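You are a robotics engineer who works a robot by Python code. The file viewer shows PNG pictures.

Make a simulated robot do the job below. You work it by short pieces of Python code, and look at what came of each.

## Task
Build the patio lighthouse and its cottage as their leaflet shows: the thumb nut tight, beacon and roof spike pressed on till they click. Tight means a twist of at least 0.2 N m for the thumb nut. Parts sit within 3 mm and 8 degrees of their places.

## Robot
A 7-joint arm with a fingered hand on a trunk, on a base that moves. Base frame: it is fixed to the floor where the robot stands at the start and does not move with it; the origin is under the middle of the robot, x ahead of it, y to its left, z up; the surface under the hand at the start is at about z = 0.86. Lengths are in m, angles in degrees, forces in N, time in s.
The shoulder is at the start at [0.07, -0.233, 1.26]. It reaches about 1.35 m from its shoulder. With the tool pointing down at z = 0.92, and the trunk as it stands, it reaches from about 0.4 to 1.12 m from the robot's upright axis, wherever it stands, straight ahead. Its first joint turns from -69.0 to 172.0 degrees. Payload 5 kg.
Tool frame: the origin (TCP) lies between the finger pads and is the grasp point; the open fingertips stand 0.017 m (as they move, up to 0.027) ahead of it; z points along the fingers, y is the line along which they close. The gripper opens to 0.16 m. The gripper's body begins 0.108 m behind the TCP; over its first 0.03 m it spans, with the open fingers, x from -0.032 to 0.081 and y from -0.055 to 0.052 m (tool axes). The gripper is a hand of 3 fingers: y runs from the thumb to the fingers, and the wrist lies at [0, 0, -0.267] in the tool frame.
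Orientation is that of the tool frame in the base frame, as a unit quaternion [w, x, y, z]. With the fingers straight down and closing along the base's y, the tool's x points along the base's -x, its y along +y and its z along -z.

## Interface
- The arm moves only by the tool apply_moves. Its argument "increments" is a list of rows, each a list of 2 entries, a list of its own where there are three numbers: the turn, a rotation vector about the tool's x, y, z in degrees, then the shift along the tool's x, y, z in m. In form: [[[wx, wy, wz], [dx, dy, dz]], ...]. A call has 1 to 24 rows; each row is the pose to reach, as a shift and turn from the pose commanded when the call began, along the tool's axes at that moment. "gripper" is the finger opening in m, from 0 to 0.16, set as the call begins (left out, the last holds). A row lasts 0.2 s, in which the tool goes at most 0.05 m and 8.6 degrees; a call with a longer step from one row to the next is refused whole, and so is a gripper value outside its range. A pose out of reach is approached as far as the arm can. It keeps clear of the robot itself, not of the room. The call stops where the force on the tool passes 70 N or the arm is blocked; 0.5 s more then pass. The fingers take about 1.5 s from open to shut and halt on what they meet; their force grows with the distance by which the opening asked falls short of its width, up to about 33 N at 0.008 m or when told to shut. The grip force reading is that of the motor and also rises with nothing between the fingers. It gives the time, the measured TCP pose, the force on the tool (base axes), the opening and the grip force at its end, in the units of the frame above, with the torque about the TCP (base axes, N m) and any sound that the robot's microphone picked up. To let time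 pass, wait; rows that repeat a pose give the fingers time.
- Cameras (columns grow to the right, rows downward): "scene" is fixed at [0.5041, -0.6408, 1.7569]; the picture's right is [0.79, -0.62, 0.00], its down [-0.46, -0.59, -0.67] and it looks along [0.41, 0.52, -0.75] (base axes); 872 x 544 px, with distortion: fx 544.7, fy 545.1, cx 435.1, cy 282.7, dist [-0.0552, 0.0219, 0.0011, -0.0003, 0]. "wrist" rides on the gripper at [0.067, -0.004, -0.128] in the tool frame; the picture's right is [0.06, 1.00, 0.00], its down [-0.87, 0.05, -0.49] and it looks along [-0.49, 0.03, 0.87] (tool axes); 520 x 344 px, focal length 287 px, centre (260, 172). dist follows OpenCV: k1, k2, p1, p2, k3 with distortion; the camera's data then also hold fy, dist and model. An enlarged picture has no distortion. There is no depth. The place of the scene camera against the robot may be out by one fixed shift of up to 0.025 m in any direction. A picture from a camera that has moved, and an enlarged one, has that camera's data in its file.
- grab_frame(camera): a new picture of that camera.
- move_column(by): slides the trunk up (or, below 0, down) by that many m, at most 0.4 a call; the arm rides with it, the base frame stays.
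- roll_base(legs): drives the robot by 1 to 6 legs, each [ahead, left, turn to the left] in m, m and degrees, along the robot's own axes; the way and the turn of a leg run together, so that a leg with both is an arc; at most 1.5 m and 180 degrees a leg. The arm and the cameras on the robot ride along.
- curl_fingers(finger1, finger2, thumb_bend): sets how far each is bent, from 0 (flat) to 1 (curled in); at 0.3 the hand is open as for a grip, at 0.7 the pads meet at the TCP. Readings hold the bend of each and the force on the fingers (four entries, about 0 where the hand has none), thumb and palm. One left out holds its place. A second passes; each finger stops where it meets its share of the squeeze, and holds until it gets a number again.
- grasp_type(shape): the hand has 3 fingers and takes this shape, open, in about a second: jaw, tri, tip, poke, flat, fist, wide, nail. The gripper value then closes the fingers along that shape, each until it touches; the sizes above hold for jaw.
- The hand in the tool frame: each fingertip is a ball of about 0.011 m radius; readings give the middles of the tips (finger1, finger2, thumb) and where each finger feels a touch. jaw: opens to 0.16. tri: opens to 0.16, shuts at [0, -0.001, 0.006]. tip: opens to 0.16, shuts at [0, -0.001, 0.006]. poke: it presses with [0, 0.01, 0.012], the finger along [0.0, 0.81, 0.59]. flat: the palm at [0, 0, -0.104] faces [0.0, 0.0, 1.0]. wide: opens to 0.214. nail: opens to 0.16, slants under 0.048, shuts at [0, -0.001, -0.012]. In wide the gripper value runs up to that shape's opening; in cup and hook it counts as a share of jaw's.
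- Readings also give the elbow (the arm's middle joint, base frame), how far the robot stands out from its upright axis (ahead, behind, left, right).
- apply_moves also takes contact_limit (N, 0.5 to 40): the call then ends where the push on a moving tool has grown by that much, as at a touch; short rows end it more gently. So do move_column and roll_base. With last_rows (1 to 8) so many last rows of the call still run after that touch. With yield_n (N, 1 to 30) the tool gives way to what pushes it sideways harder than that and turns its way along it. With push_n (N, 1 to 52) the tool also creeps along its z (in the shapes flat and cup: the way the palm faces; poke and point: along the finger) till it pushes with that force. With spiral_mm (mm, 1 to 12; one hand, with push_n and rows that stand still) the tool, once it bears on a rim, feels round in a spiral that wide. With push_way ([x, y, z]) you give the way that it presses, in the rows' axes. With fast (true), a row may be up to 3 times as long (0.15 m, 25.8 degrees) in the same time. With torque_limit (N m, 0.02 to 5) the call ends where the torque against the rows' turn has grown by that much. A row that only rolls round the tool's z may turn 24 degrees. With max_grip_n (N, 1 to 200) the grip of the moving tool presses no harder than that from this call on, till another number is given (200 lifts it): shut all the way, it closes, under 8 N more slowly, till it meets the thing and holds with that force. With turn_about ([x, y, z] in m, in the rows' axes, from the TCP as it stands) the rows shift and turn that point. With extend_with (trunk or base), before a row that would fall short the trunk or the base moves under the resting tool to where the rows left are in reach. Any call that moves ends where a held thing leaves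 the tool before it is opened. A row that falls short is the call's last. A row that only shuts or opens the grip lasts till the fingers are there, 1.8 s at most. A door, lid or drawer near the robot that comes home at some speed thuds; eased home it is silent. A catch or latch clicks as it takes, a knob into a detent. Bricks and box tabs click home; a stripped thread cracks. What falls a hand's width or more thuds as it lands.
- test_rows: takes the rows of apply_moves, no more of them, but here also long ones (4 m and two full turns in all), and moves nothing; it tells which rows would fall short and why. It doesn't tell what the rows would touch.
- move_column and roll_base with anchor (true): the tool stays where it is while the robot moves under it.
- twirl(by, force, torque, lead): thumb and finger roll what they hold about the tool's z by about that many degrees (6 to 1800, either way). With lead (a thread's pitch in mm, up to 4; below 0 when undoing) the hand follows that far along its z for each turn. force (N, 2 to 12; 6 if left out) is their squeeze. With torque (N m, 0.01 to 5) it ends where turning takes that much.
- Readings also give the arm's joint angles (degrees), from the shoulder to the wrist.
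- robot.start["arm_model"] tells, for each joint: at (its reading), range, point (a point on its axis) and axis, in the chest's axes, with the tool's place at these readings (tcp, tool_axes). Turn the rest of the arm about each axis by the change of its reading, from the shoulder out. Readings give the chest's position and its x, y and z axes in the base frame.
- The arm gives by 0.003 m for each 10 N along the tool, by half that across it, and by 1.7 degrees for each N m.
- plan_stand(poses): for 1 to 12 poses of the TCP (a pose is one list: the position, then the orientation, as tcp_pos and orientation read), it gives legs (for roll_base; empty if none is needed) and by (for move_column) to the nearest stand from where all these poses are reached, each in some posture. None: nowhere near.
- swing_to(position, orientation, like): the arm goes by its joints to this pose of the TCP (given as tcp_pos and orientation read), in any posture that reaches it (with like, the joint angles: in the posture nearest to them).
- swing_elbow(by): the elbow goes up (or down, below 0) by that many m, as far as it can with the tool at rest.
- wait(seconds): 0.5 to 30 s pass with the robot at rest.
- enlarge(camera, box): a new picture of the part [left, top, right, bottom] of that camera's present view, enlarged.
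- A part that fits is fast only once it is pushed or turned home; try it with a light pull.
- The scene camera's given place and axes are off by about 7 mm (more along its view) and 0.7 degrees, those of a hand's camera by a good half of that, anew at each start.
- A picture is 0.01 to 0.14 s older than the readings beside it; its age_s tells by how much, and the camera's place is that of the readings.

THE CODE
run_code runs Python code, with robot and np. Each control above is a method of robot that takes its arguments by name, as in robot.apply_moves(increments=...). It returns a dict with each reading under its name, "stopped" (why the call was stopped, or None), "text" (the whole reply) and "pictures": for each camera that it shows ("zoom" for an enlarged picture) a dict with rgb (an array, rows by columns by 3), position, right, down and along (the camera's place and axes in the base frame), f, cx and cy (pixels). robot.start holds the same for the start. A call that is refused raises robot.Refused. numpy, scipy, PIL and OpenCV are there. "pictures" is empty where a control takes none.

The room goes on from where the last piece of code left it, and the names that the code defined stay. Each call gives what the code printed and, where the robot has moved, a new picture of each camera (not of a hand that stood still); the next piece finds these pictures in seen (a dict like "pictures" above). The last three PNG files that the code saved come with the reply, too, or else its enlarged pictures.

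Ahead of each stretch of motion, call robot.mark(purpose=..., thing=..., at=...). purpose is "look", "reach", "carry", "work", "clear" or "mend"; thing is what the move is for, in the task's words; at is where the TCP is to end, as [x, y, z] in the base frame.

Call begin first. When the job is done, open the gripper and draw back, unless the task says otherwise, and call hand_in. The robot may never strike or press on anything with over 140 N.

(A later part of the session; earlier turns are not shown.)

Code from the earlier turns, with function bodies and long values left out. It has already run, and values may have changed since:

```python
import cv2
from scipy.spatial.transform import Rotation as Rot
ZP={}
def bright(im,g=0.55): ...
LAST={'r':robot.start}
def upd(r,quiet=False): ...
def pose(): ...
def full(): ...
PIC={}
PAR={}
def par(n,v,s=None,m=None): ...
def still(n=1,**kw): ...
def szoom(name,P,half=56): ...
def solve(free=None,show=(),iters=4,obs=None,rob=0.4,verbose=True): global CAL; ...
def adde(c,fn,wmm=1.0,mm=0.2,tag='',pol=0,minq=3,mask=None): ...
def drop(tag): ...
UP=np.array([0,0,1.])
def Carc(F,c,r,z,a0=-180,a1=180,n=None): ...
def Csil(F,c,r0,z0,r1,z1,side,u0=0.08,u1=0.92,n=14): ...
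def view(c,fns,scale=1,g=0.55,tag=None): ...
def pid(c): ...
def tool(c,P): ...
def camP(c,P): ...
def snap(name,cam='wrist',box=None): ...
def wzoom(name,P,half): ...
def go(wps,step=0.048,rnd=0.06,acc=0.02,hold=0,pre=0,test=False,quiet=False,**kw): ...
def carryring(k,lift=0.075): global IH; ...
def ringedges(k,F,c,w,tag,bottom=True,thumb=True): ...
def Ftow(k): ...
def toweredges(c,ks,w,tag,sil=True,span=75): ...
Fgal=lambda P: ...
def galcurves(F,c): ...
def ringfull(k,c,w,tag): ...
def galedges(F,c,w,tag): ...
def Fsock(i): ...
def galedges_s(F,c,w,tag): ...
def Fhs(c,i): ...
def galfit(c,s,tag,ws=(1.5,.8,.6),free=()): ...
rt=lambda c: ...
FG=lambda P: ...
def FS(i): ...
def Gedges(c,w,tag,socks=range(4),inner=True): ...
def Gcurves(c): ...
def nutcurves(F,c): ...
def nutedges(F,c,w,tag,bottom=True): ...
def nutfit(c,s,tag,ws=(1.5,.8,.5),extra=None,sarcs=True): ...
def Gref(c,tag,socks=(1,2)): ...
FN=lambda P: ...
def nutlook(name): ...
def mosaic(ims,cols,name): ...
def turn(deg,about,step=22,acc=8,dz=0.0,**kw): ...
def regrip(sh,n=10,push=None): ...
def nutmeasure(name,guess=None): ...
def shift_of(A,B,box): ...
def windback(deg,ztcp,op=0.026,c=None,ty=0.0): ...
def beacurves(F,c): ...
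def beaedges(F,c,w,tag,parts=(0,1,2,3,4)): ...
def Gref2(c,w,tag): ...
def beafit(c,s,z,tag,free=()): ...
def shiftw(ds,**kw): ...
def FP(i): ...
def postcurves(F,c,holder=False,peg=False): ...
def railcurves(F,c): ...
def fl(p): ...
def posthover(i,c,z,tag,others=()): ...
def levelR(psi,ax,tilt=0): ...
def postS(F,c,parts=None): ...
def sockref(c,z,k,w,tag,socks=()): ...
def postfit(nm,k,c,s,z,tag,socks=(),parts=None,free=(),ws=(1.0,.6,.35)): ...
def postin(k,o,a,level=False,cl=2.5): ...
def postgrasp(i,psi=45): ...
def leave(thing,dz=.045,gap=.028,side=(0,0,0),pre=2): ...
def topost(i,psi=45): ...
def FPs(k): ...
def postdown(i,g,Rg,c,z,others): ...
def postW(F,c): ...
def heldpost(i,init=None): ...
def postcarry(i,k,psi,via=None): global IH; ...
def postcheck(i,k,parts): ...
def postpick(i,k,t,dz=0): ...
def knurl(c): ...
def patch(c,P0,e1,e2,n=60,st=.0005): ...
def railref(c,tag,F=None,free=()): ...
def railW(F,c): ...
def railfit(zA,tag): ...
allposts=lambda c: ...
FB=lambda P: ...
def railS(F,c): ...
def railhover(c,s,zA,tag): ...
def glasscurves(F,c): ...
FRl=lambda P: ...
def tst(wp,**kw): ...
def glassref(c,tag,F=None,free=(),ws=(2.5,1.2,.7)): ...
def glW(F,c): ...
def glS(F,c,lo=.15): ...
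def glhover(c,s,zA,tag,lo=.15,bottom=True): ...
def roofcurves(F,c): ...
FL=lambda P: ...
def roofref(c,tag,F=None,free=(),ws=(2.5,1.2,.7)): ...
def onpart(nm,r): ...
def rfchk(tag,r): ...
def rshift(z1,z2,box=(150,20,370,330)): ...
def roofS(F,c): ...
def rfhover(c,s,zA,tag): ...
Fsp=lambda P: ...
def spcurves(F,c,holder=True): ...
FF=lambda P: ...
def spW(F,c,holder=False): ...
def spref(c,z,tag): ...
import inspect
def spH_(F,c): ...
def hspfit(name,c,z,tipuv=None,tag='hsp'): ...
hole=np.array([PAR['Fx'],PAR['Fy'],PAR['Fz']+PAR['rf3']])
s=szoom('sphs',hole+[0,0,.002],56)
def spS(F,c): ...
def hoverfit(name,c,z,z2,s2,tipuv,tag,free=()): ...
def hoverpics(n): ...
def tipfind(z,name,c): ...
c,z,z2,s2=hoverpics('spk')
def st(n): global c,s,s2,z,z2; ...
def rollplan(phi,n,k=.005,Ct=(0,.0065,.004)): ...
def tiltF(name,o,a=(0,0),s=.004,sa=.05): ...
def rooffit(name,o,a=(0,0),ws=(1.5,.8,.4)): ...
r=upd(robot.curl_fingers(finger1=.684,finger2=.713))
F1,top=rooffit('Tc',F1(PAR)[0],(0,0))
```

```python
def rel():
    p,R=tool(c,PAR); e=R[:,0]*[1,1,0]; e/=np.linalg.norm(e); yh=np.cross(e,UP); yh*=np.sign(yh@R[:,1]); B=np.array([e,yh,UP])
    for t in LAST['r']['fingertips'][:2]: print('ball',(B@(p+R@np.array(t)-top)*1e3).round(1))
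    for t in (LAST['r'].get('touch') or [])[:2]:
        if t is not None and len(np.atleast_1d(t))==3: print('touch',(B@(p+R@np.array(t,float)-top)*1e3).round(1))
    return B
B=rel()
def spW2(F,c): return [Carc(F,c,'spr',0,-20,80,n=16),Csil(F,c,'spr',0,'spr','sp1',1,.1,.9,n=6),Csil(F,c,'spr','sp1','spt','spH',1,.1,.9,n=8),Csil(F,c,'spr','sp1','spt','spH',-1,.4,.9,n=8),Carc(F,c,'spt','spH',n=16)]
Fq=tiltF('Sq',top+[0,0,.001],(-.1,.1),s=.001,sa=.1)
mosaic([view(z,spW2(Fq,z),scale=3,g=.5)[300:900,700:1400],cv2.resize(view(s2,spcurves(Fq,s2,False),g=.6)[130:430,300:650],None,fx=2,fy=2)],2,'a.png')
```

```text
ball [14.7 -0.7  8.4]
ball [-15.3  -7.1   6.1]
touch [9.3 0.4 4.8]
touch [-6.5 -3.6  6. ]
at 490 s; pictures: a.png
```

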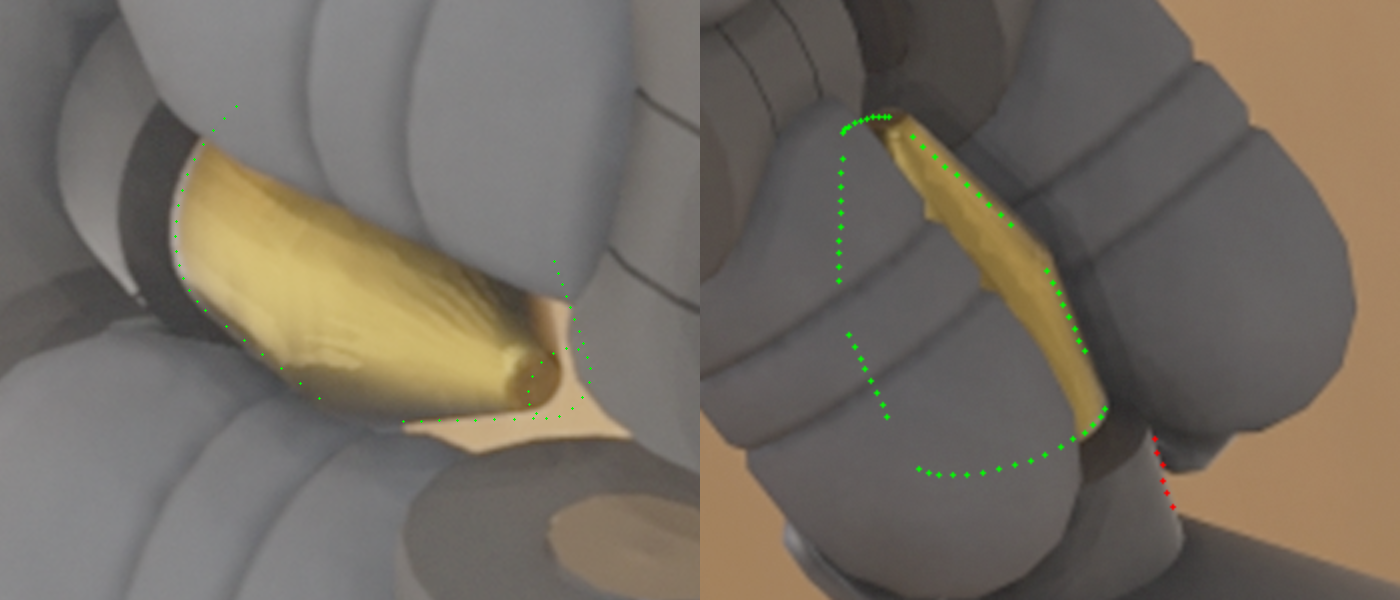

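```python
r=upd(robot.curl_fingers(finger1=.650,finger2=.738)); print(r['fingertips'],r['finger forces'],r['bend'])
st('spr'); F1,top=rooffit('Td',F1(PAR)[0],(0,0)); B=rel()
Fq=tiltF('Sq',top+[0,0,.001],(0,0),s=.001,sa=.1)
mosaic([view(z,spW2(Fq,z),scale=3,g=.5)[300:900,700:1400],cv2.resize(view(s2,spcurves(Fq,s2,False),g=.6)[130:430,300:650],None,fx=2,fy=2)],2,'b.png')
```

```text
t 490.6 p [0.8229, 0.4839, 1.2215] ytr [ 44.5   -3.97 -21.05] F [-0.4, 0.2, 0.0] M [0.01, 0.03, 0.01] gap 0.0943 gf 0.1 q [121.9, 8.5, -111.0, 86.6, -59.5, 49.2, 52.9]
   | mean force: [0.14, -0.4, 0.71]
[[0.015, 0.0195, 0.006], [-0.0149, 0.0029, 0.0022], [-0.0005, -0.0878, 0.0044]] [0.1, 0.1, 0.0, 0.0, 0.0, 0.1] [0.65, 0.73, 0.36]
bad: 
q141_0=0.0005(0.1) q141_1=-0.0008(0.2) q141_2=-0.0000(0.3) q141_3=-0.0003(1.2) q141_4=-0.0004(1.2) q141_5=0.0001(1.2) Tdx=0.8101(0.1) Tdy=0.4939(0.3) Tdz=1.1743(0.1) Tda=0.0040(3.9) Tdb=0.0214(5.0)
boss top - hole (mm) [-1.1  0.5 -0. ] tilt 1.2
ball [14.3  3.4 10.7]
ball [-15.4 -13.5   6.3]
at 491 s; pictures: scene, wrist, a.png, b.png
```

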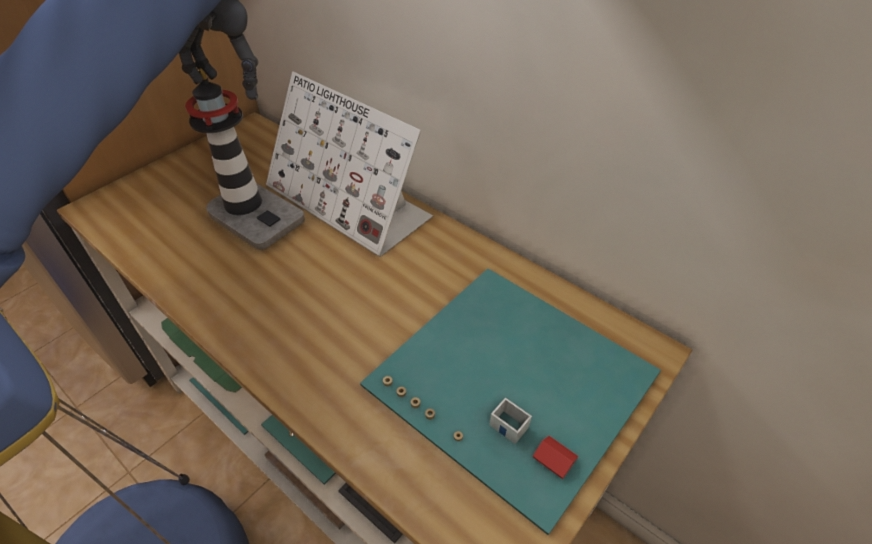

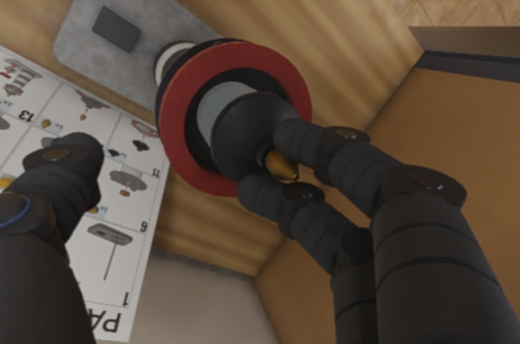

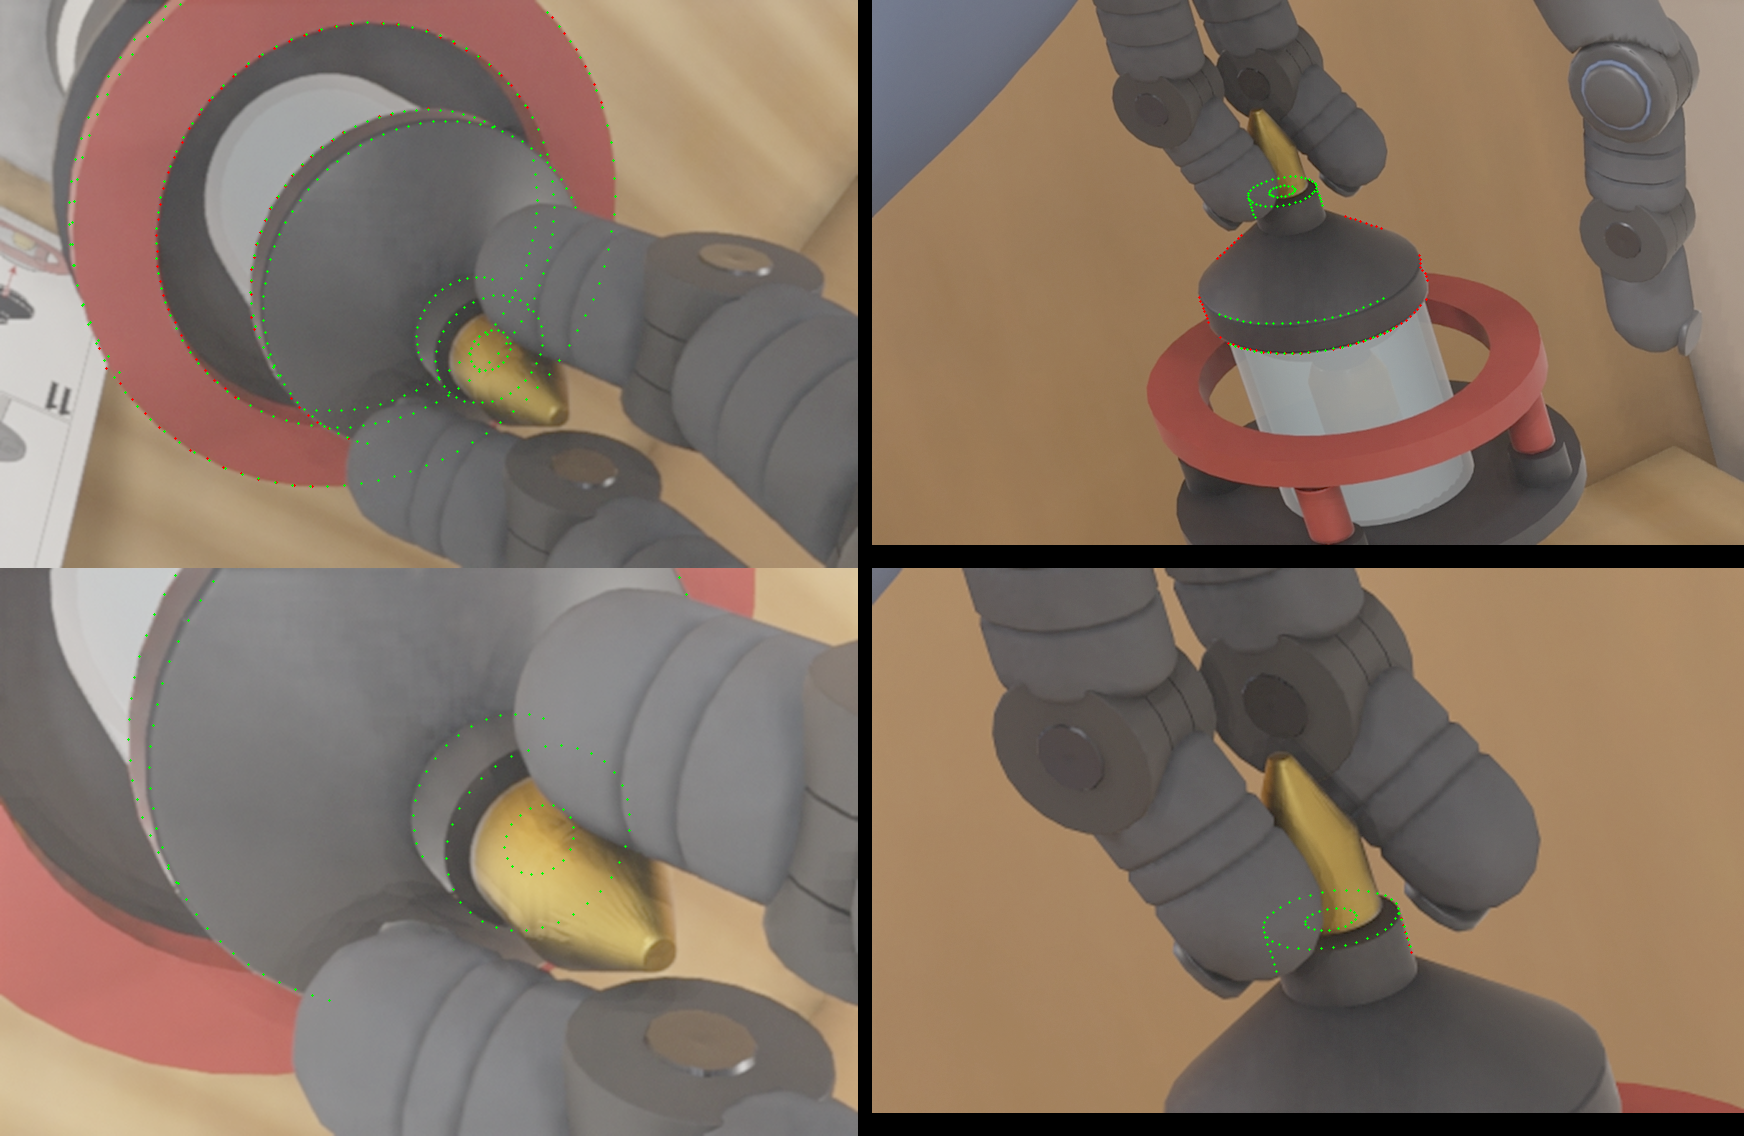

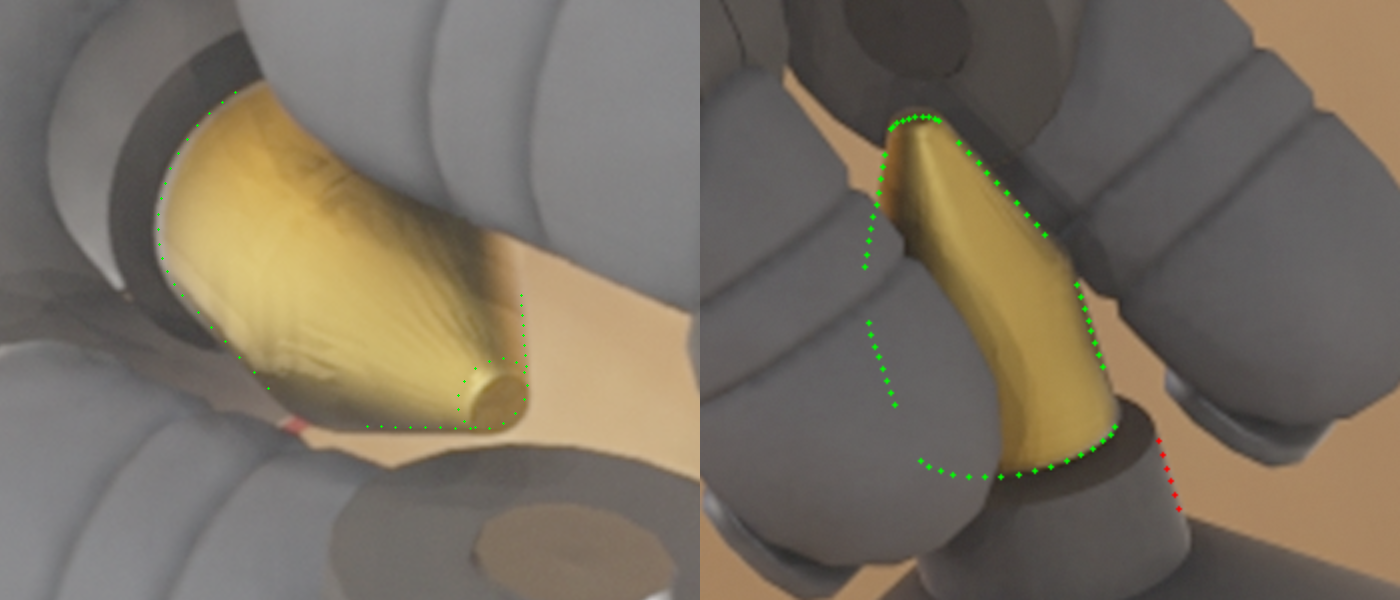

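```python
def spfit(name,o,ws=(.9,.5,.3),side=True):
    F=tiltF(name,o,(0,0),s=.001,sa=.06)
    for w in ws:
        drop(name)
        for j,f in enumerate(spW2(F,z)[:4]): adde(z,f,w,tag=name+'w%d'%j,minq=2)
        for j,f in enumerate([Carc(F,s2,'spr',0,0,70,n=10),Csil(F,s2,'spr',0,'spr','sp1',1,.2,.85,n=8),Csil(F,s2,'spr','sp1','spt','spH',1,.15,.85,n=10),Csil(F,s2,'spr','sp1','spt','spH',-1,.5,.9,n=6),Carc(F,s2,'spt','spH',110,250,n=10)]): adde(s2,f,w,tag=name+'s%d'%j,minq=2)
        solve(free=[name],show=[name] if w==ws[-1] else (),verbose=w==ws[-1])
    o,a=F(PAR); print('shoulder-boss top',((o-top)*1e3).round(2)); return F
Fq=spfit('Sr',top+[0,0,.0012]); o,a=Fq(PAR); tip=o+a*.022; print(tip)
robot.mark(purpose='work',thing='roof spike',at=fl(pose()[0]+B.T@np.array([-.0143,-.0034,.022])))
p,R=pose()
wp=[(p+[0,0,.021],R),(p+B.T@np.array([-.0055,-.0013,.0275]),R),(p+B.T@np.array([-.0143,-.0034,.0275]),R)]
r=go(wp,step=.009,rnd=.006,acc=.004,max_grip_n=200); print(r['fingertips'],r['finger forces'],r['bend'])
c=snap('sps'); p,R=pose(); z=wzoom('spsz',tip,60); z2=wzoom('spsz2',p+R@np.array([0,.03,.06]),120); s2=szoom('spss2',tip,24); s=szoom('spss',hole+[0,0,-.015],56)
ball=lambda P:(lambda p,R:(p+R@np.array(LAST['r']['fingertips'][0]))[None])(*tool(c,P))
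mosaic([view(z,spW2(Fq,z)+[ball],scale=1.65,g=.5),view(s2,spcurves(Fq,s2,False)+[ball],g=.6),view(z2,roofcurves(F1,z2),scale=1.65,g=.5),view(s,roofS(F1,s),g=.6)],2,'a.png')
```

```text
bad: 
Srx=0.8103(0.1) Sry=0.4946(0.2) Srz=1.2137(0.2) Sra=0.0078(11.5) Srb=0.0444(22.4)
shoulder-boss top [ 0.11 -0.14  0.9 ]
[0.8105 0.4956 1.2357]
t 492.3 p [0.834, 0.4908, 1.2487] ytr [ 44.48  -4.12 -20.99] F [0.9, -0.1, -0.6] M [0.02, 0.04, -0.01] gap 0.0924 gf 0.0 q [123.4, 6.9, -111.6, 82.8, -61.1, 52.4, 50.6]
[[0.015, 0.0195, 0.006], [-0.0156, 0.004, 0.0021], [-0.0002, -0.086, 0.0042]] [0.0, 0.1, 0.0, 0.0, 0.0, 0.0] [0.65, 0.73, 0.37]
at 492 s; pictures: scene, wrist, a.png
```

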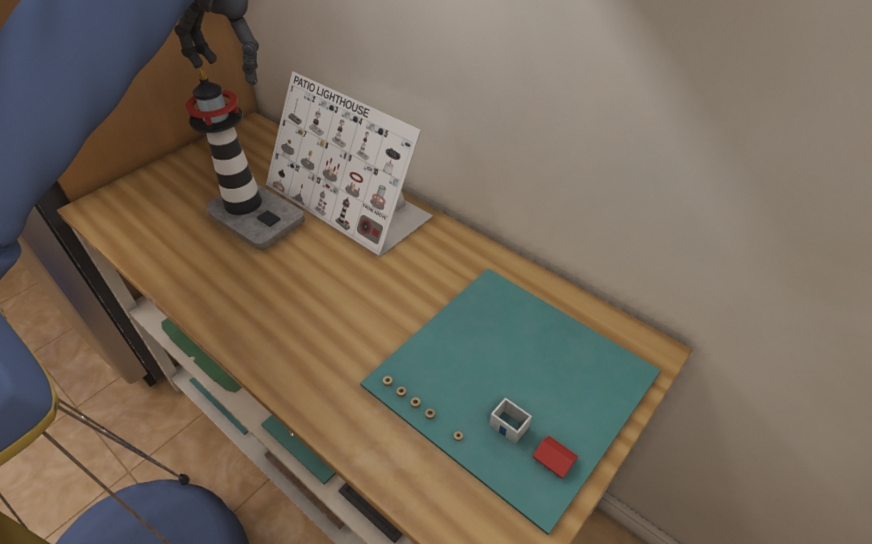

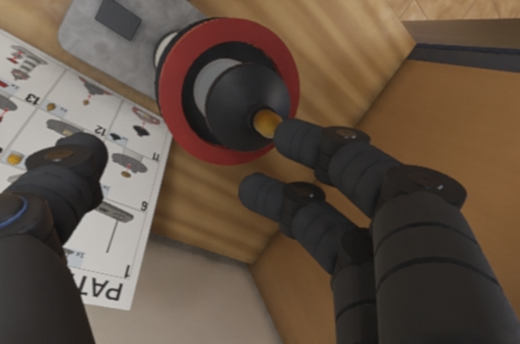

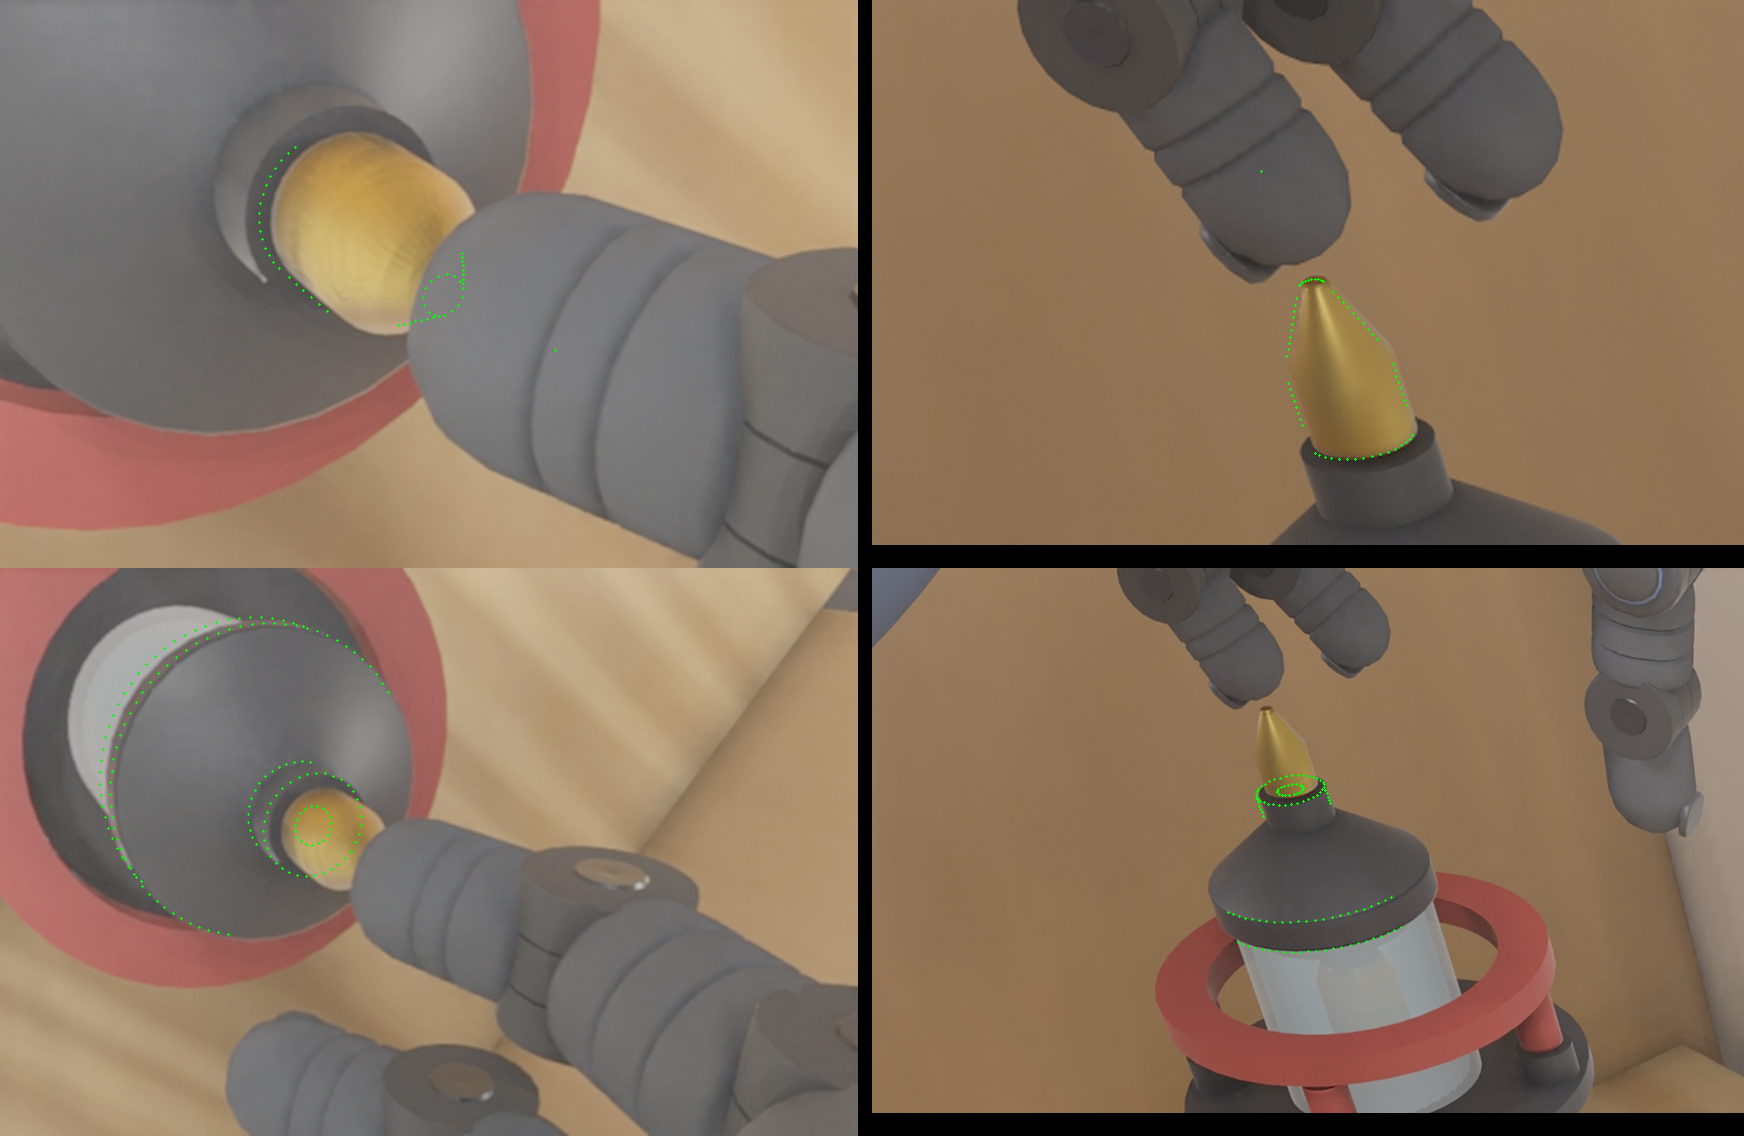

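```python
F2=tiltF('Te',F1(PAR)[0],(0,0),sa=.01); Fq=tiltF('Ss',Fq(PAR)[0],(0,0),s=.001,sa=.03)
for k,v in zip('xyz',(.015,.0215,.008)): par('fb'+k,v,.002)
par('fbr',.0097,.001)
def ballsil(cam,c,a0,a1,n=16):
    t=np.radians(np.linspace(a0,a1,n))[:,None]
    def fn(P):
        p,R=tool(c,P); o=p+R@np.array([P['fbx'],P['fby'],P['fbz']]); C=camP(cam,P); d=o-C['position']; D=np.linalg.norm(d); d=d/D
        e1=C['right']-d*(C['right']@d); e1/=np.linalg.norm(e1); e2=np.cross(d,e1); r=P['fbr']
        return o-d*r*r/D+r*np.sqrt(1-(r/D)**2)*(np.cos(t)*e1+np.sin(t)*e2)
    return fn
for w in (2.5,1.2,.6,.35):
    drop('Te'); ww=min(w,1.2)
    adde(z2,Carc(FRl,z2,'railR','railh',75,130),ww,tag='Teq0'); adde(z2,Carc(FRl,z2,'railr','railh',-90,110),ww,tag='Teq2')
    adde(z2,Carc(F2,z2,'rfR','rf0',-50,55),ww,tag='Tew0',minq=2); adde(z2,Carc(F2,z2,'rfR','rf1',75,130),ww,tag='Tew1',minq=2); adde(z2,Carc(F2,z2,'rfR','rf1',-140,-75),ww,tag='Tew2',minq=2)
    for j,f in enumerate([Carc(F2,s,'rfR','rf0',-70,70),Csil(F2,s,'rfR','rf1','rfb','rf2',1,n=8),Csil(F2,s,'rfR','rf1','rfb','rf2',-1,n=8)]): adde(s,f,ww,tag='Tes%d'%j,minq=2)
    adde(z,Carc(Fq,z,'spr',0,-75,75,n=20),ww,tag='Tesw',minq=2)
    for j,f in enumerate(spcurves(Fq,s2,False)): adde(s2,f,min(w,.7),tag='Tess%d'%j,minq=2)
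    adde(s2,ballsil(s2,c,-20,85),w,tag='Teb1',minq=2); adde(z,ballsil(z,c,115,260,24),w,tag='Teb2',minq=2)
    solve(free=['Te','Ss','fb',pid(c)],show=['Te','Ss','fb',pid(c)] if w<.5 else (),verbose=w<.5)
p,R=tool(c,PAR); bo=p+R@np.array([PAR['fb'+k] for k in 'xyz']); o,a=Fq(PAR); tip=o+a*.022; print('ball-tip',((bo-tip)*1e3).round(2),'h',(B@(bo-tip)*1e3).round(2)); top=F2(PAR)[0]+F2(PAR)[1]*PAR['rf3']; print(o-top)
mosaic([view(z,[Carc(Fq,z,'spr',0,-75,75,n=20),ballsil(z,c,0,360,50)],scale=1.65,g=.5),view(s2,spcurves(Fq,s2,False)+[ballsil(s2,c,0,360,50)],g=.6)],2,'a.png')
```

```text
bad: 
q142_0=0.0008(0.1) q142_1=-0.0009(0.2) q142_2=-0.0004(0.3) q142_3=-0.0004(1.2) q142_4=-0.0004(1.1) q142_5=0.0001(1.2) Tex=0.8107(0.1) Tey=0.4943(0.2) Tez=1.1743(0.1) Tea=0.0066(5.4) Teb=0.0149(4.7) Ssx=0.8109(0.1) Ssy=0.4943(0.3) Ssz=1.2141(0.2) Ssa=0.0004(12.7) Ssb=0.0132(25.2) fbx=0.0156(0.3) fby=0.0195(0.4) fbz=0.0071(0.4) fbr=0.0103(0.3)
ball-tip [-1.98 -0.   13.83] h [ 1.38  1.43 13.83]
[-0.0001 -0.0005  0.0013]
at 492 s; pictures: a.png
```

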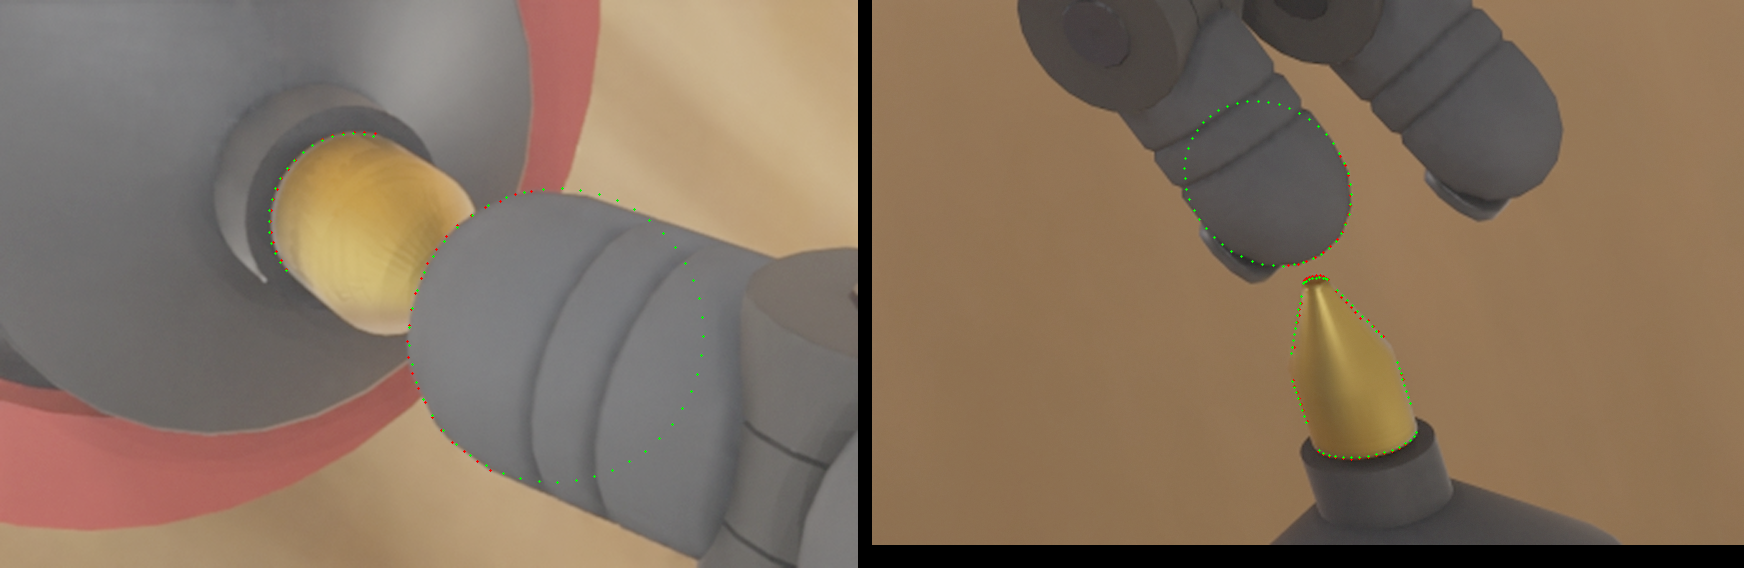

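```python
d=np.array([.0017,0,0])
r=shiftw([d+[0,0,-h] for h in (.001,.0025,.004,.0055,.007)],contact_limit=2.0); print(r['fingertips'],r['finger forces'],r.get('touch'))
c=snap('spt'); s2=szoom('spts2',tip,24); z=wzoom('sptz',tip,60)
mosaic([view(z,[Carc(Fq,z,'spr',0,-75,75,n=20),ballsil(z,c,0,360,50)],scale=1.65,g=.5),view(s2,spcurves(Fq,s2,False)+[ballsil(s2,c,0,360,50)],g=.6)],2,'a.png')
p,R=tool(c,PAR); print('ball-tip',((p+R@np.array([PAR['fb'+k] for k in 'xyz'])+[.0008,-.0009,-.0004]-tip)*1e3).round(2))
```

```text
t 493.8 p [0.8366, 0.4926, 1.2457] ytr [ 44.48  -4.12 -20.99] F [-0.7, -0.9, 0.9] M [-0.01, 0.04, -0.01] gap 0.0924 gf 0.9 q [123.1, 6.8, -111.7, 82.6, -61.0, 52.2, 50.4]
   | touch: [[0.0153, 0.0171, 0.0156], -, -]
   | stopped in row 5: the force on the tool changed by as much as was asked; the commanded pose now lies on the row's line, as far along as the tool got
[[0.015, 0.0195, 0.006], [-0.0156, 0.004, 0.0021], [-0.0002, -0.086, 0.0042]] [1.3, 0.1, 0.0, 0.1, 0.0, 0.0] [[0.0153, 0.0171, 0.0156], None, None]
ball-tip [0.85 0.22 9.95]
at 494 s; pictures: scene, wrist, a.png
```

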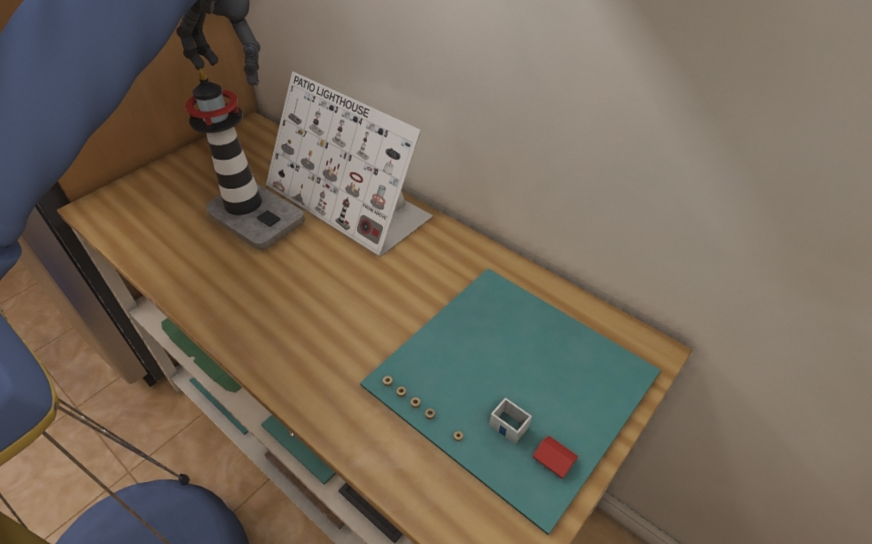

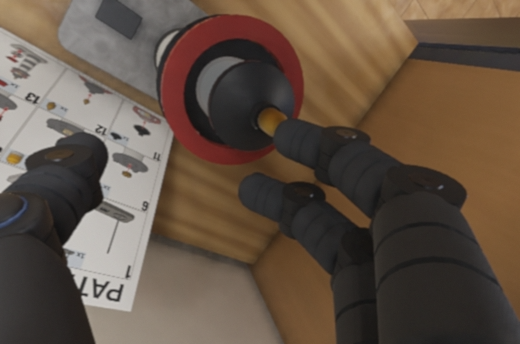

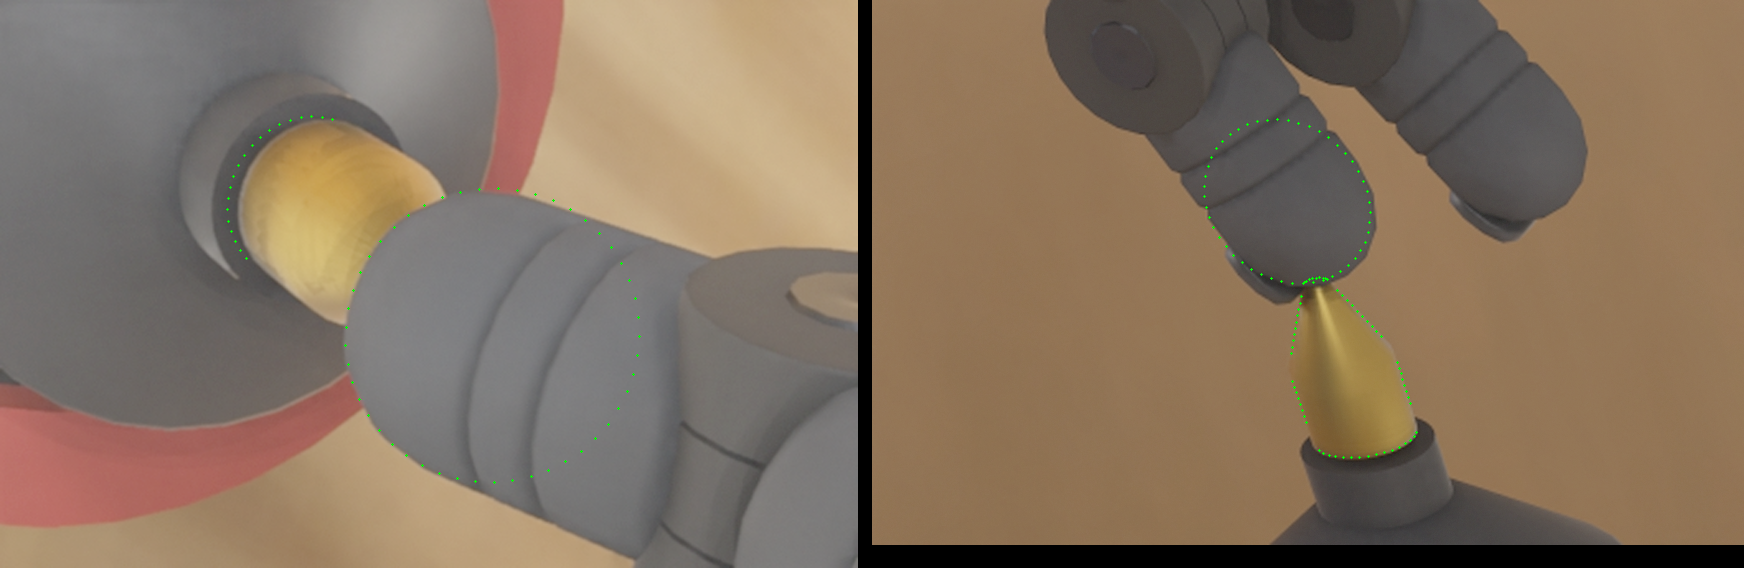

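```python
p,R=pose(); way=-UP+.06*B[1]; way/=np.linalg.norm(way)
r=still(6,push_n=14,push_way=[float(v) for v in R.T@way]); full()
c=snap('spu'); s2=szoom('spus2',tip,24); z=wzoom('spuz',tip,60)
mosaic([view(z,[Carc(Fq,z,'spr',0,-75,75,n=20),ballsil(z,c,0,360,50)],scale=1.65,g=.5),view(s2,spcurves(Fq,s2,False)+[ballsil(s2,c,0,360,50)],g=.6)],2,'a.png')
```

```text
t 495.1 p [0.8371, 0.4916, 1.2418] ytr [ 44.33  -4.23 -21.39] F [0.9, 1.7, 14.2] M [0.09, 0.35, -0.02] gap 0.093 gf 7.1 q [122.7, 7.0, -111.7, 82.5, -60.9, 52.4, 50.3]
   | mean force: [0.23, 0.47, 9.75]
   | touch: [[0.0162, 0.0185, 0.0147], -, -]
   | heard: snap
clock: 495.1
tcp_pos: [0.8371, 0.4916, 1.2418]
orientation: [-0.104, -0.377, 0.907, 0.158]
wrist_force: [0.9, 1.7, 14.2]
mean force: [0.23, 0.47, 9.75]
wrist_torque: [0.09, 0.35, -0.02]
finger_gap: 0.093
grasp_force: 7.1
shape: fingers
bend: [0.65, 0.73, 0.37]
finger forces: [14.6, 0.0, 0.0, 0.1, 0.0, 0.1]
fingertips: [[0.0146, 0.021, 0.0055], [-0.0156, 0.004, 0.0021], [-0.0002, -0.086, 0.0042]]
touch: [[0.0162, 0.0185, 0.0147], -, -]
joint angles: [122.7, 7.0, -111.7, 82.5, -60.9, 52.4, 50.3]
elbow: [0.7332, 0.0116, 1.6229]
joints allow a turn about the tool's z of: [130.0, -260.0]
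trunk travel left (down, up): [-0.72, 0.22]
robot x, y, heading: [0.143, 0.1704, 10.9]
stands out: [0.87, 0.28, 0.28, 0.359]
chest position: [0.1484, 0.1682, 1.3292]
chest axes: [[0.9817, 0.1902, -0.0041], [-0.1902, 0.9817, 0.0017], [0.0043, -0.0009, 1.0]]
heard: snap
at 495 s; pictures: scene, wrist, a.png
```

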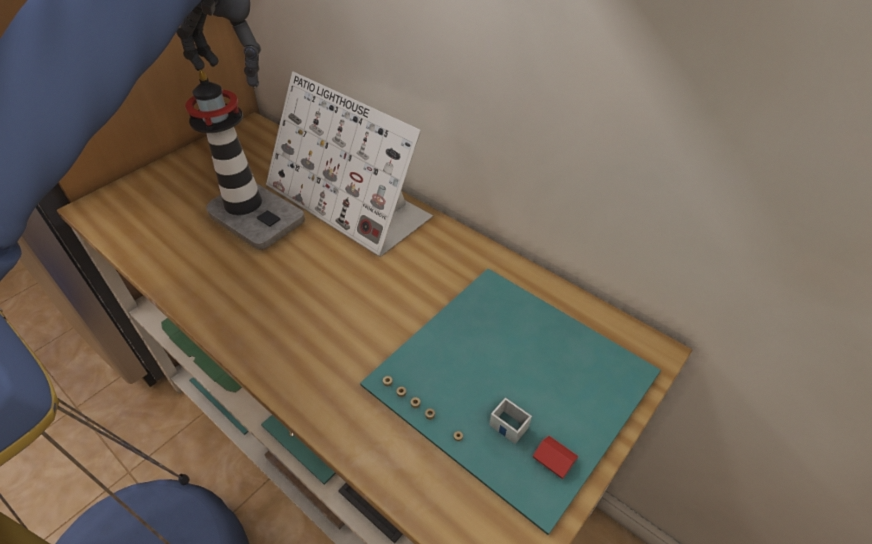

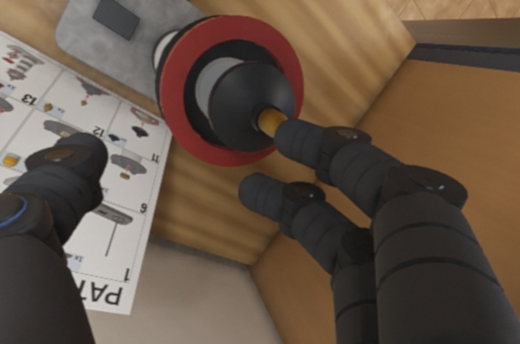

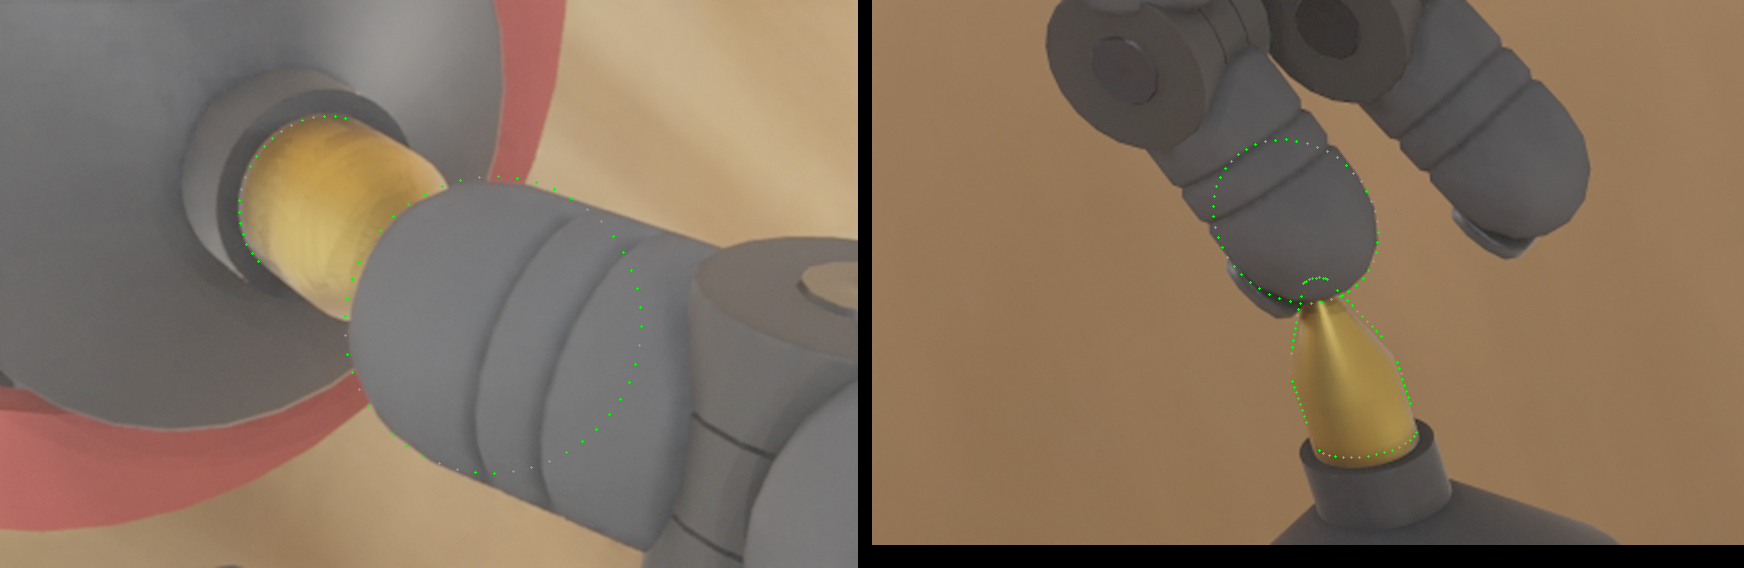

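```python
sw=szoom('wallS',[.914,-.360,.887],36); sr=szoom('croofS',[.932,-.455,.88],36); sp=szoom('padS',[.8343,.3943,.887],36)
sl=snap('leafS','scene',[305,175,405,237.5+15])
mosaic([bright(sw['rgb'],.6),bright(sr['rgb'],.6),bright(sp['rgb'],.6),bright(sl['rgb'],.7)[:544]],2,'a.png')
print([k for k in PIC if any(t in k for t in ('wall','croof','pad','leaf'))], list(ZP.keys()))
print({k:round(float(v),4) for k,v in PAR.items() if k.startswith('pad')})
```

```text
['wallsw', 'croofw', 'wallsw2', 'padw_a', 'wallsw3', 'croofw2', 'wallsw4', 'wallsw5', 'wallS', 'croofS', 'padS', 'leafS'] ['K1', 'W2', 'K3', 'W4', 'K5', 'W6', 'gal', 'roof', 'rail', 'nut', 'glass', 'beacon', 'spike', 'walls', 'croof', 'posts']
{'padx': 0.8343, 'pady': 0.3943, 'pada': 12.8659, 'padl': 0.0479, 'padw': 0.0333, 'padh': 0.0054}
at 495 s; pictures: a.png
```

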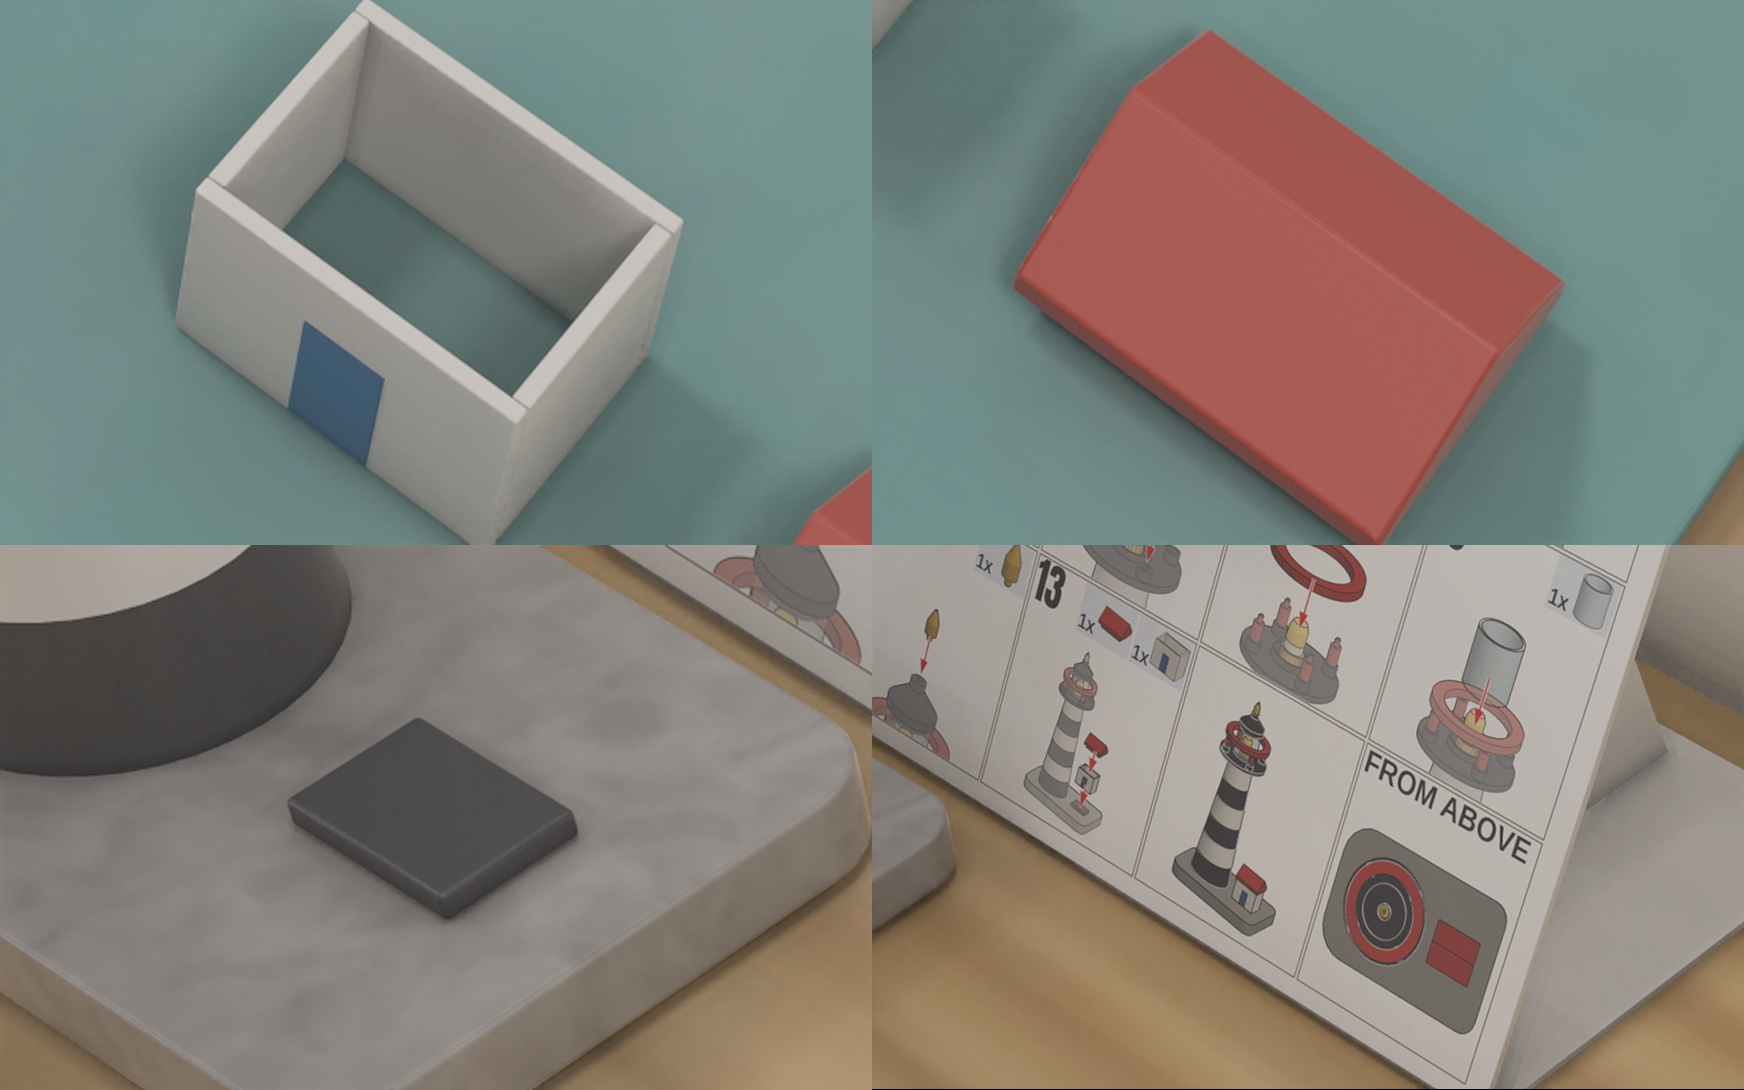

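```python
sw=szoom('wallS',[.914,-.362,.882],44); sr=szoom('croofS',[.932,-.457,.876],44)
def Rz(a): return Rot.from_euler('z',a).as_matrix()
def seg(F,A,Bp,u0=.08,u1=.92,n=14):
    u=np.linspace(u0,u1,n)[:,None]
    def fn(P):
        o,R=F(P); a=np.array(A(P)); b=np.array(Bp(P)); return o+(a+u*(b-a))@R.T
    return fn
for k,v,sg in [('cwx',.914,.01),('cwy',-.360,.01),('cwa',np.radians(10.5),.1),('cwl',.057,.004),('cww',.042,.004),('cwh',.038,.004),('cwt',.003,.001),
               ('crx',.932,.01),('cry',-.455,.01),('cra',np.radians(10.5),.1),('crl',.060,.004),('crw',.051,.004),('cr0',.005,.003),('cr1',.008,.003),('cr2',.026,.005)]: par(k,v,sg)
FW=lambda P:(np.array([P['cwx'],P['cwy'],P['zm']]),Rz(P['cwa'])); FC=lambda P:(np.array([P['crx'],P['cry'],P['zm']]),Rz(P['cra']))
def wv(sx,sy,top,inner=0): return lambda P:(sx*(P['cww']/2-inner*P['cwt']),sy*(P['cwl']/2-inner*P['cwt']),top*P['cwh'])
def rv(sx,sy,lv): return lambda P:(sx*P['crw']/2,sy*P['crl']/2,P['cr%d'%lv])
SQ=[(-1,-1),(1,-1),(1,1),(-1,1)]
def wallE(F,c):
    o,R=F(PAR); q=R.T@(camP(c,PAR)['position']-o); E={}; vis={}
    for i in range(4):
        a,b=SQ[i],SQ[(i+1)%4]; nrm=(np.array(a)+b)/2; vis[i]=q[:2]@nrm>(PAR['cww'] if nrm[0] else PAR['cwl'])/2+.004
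        E['t%d'%i]=seg(F,wv(*a,1),wv(*b,1)); E['i%d'%i]=seg(F,wv(*a,1,1),wv(*b,1,1))
        if vis[i]: E['b%d'%i]=seg(F,wv(*a,0),wv(*b,0))
    for i in range(4):
        if vis[i]!=vis[(i-1)%4]: E['v%d'%i]=seg(F,wv(*SQ[i],0),wv(*SQ[i],1))
    return E
def croofE(F,c):
    o,R=F(PAR); q=R.T@(camP(c,PAR)['position']-o); E={'r':seg(F,rv(0,-1,2),rv(0,1,2))}
    for s_ in (-1,1):
        E['e%d'%s_]=seg(F,rv(s_,-1,1),rv(s_,1,1))
        if q[0]*s_>PAR['crw']/2: E['l%d'%s_]=seg(F,rv(s_,-1,0),rv(s_,1,0))
        if q[1]*s_>PAR['crl']/2: E['k%d'%s_]=seg(F,rv(-1,s_,0),rv(1,s_,0))
        for t in (-1,1): E['g%d%d'%(s_,t)]=seg(F,rv(t,s_,1),rv(0,s_,2))
    return E
def fit2(im,h=430): return cv2.resize(im,None,fx=h/im.shape[0],fy=h/im.shape[0],interpolation=cv2.INTER_CUBIC)
names=['wallS','wallsw','wallsw2','wallsw3','wallsw4','wallsw5','croofS','croofw','croofw2']
mosaic([fit2(view(PIC[n],list((wallE(FW,PIC[n]) if 'wall' in n else croofE(FC,PIC[n])).values()),g=.6,scale=1 if n[-1]=='S' else 1.5),360) for n in names],3,'a.png')
```

```text
at 495 s; pictures: a.png
```

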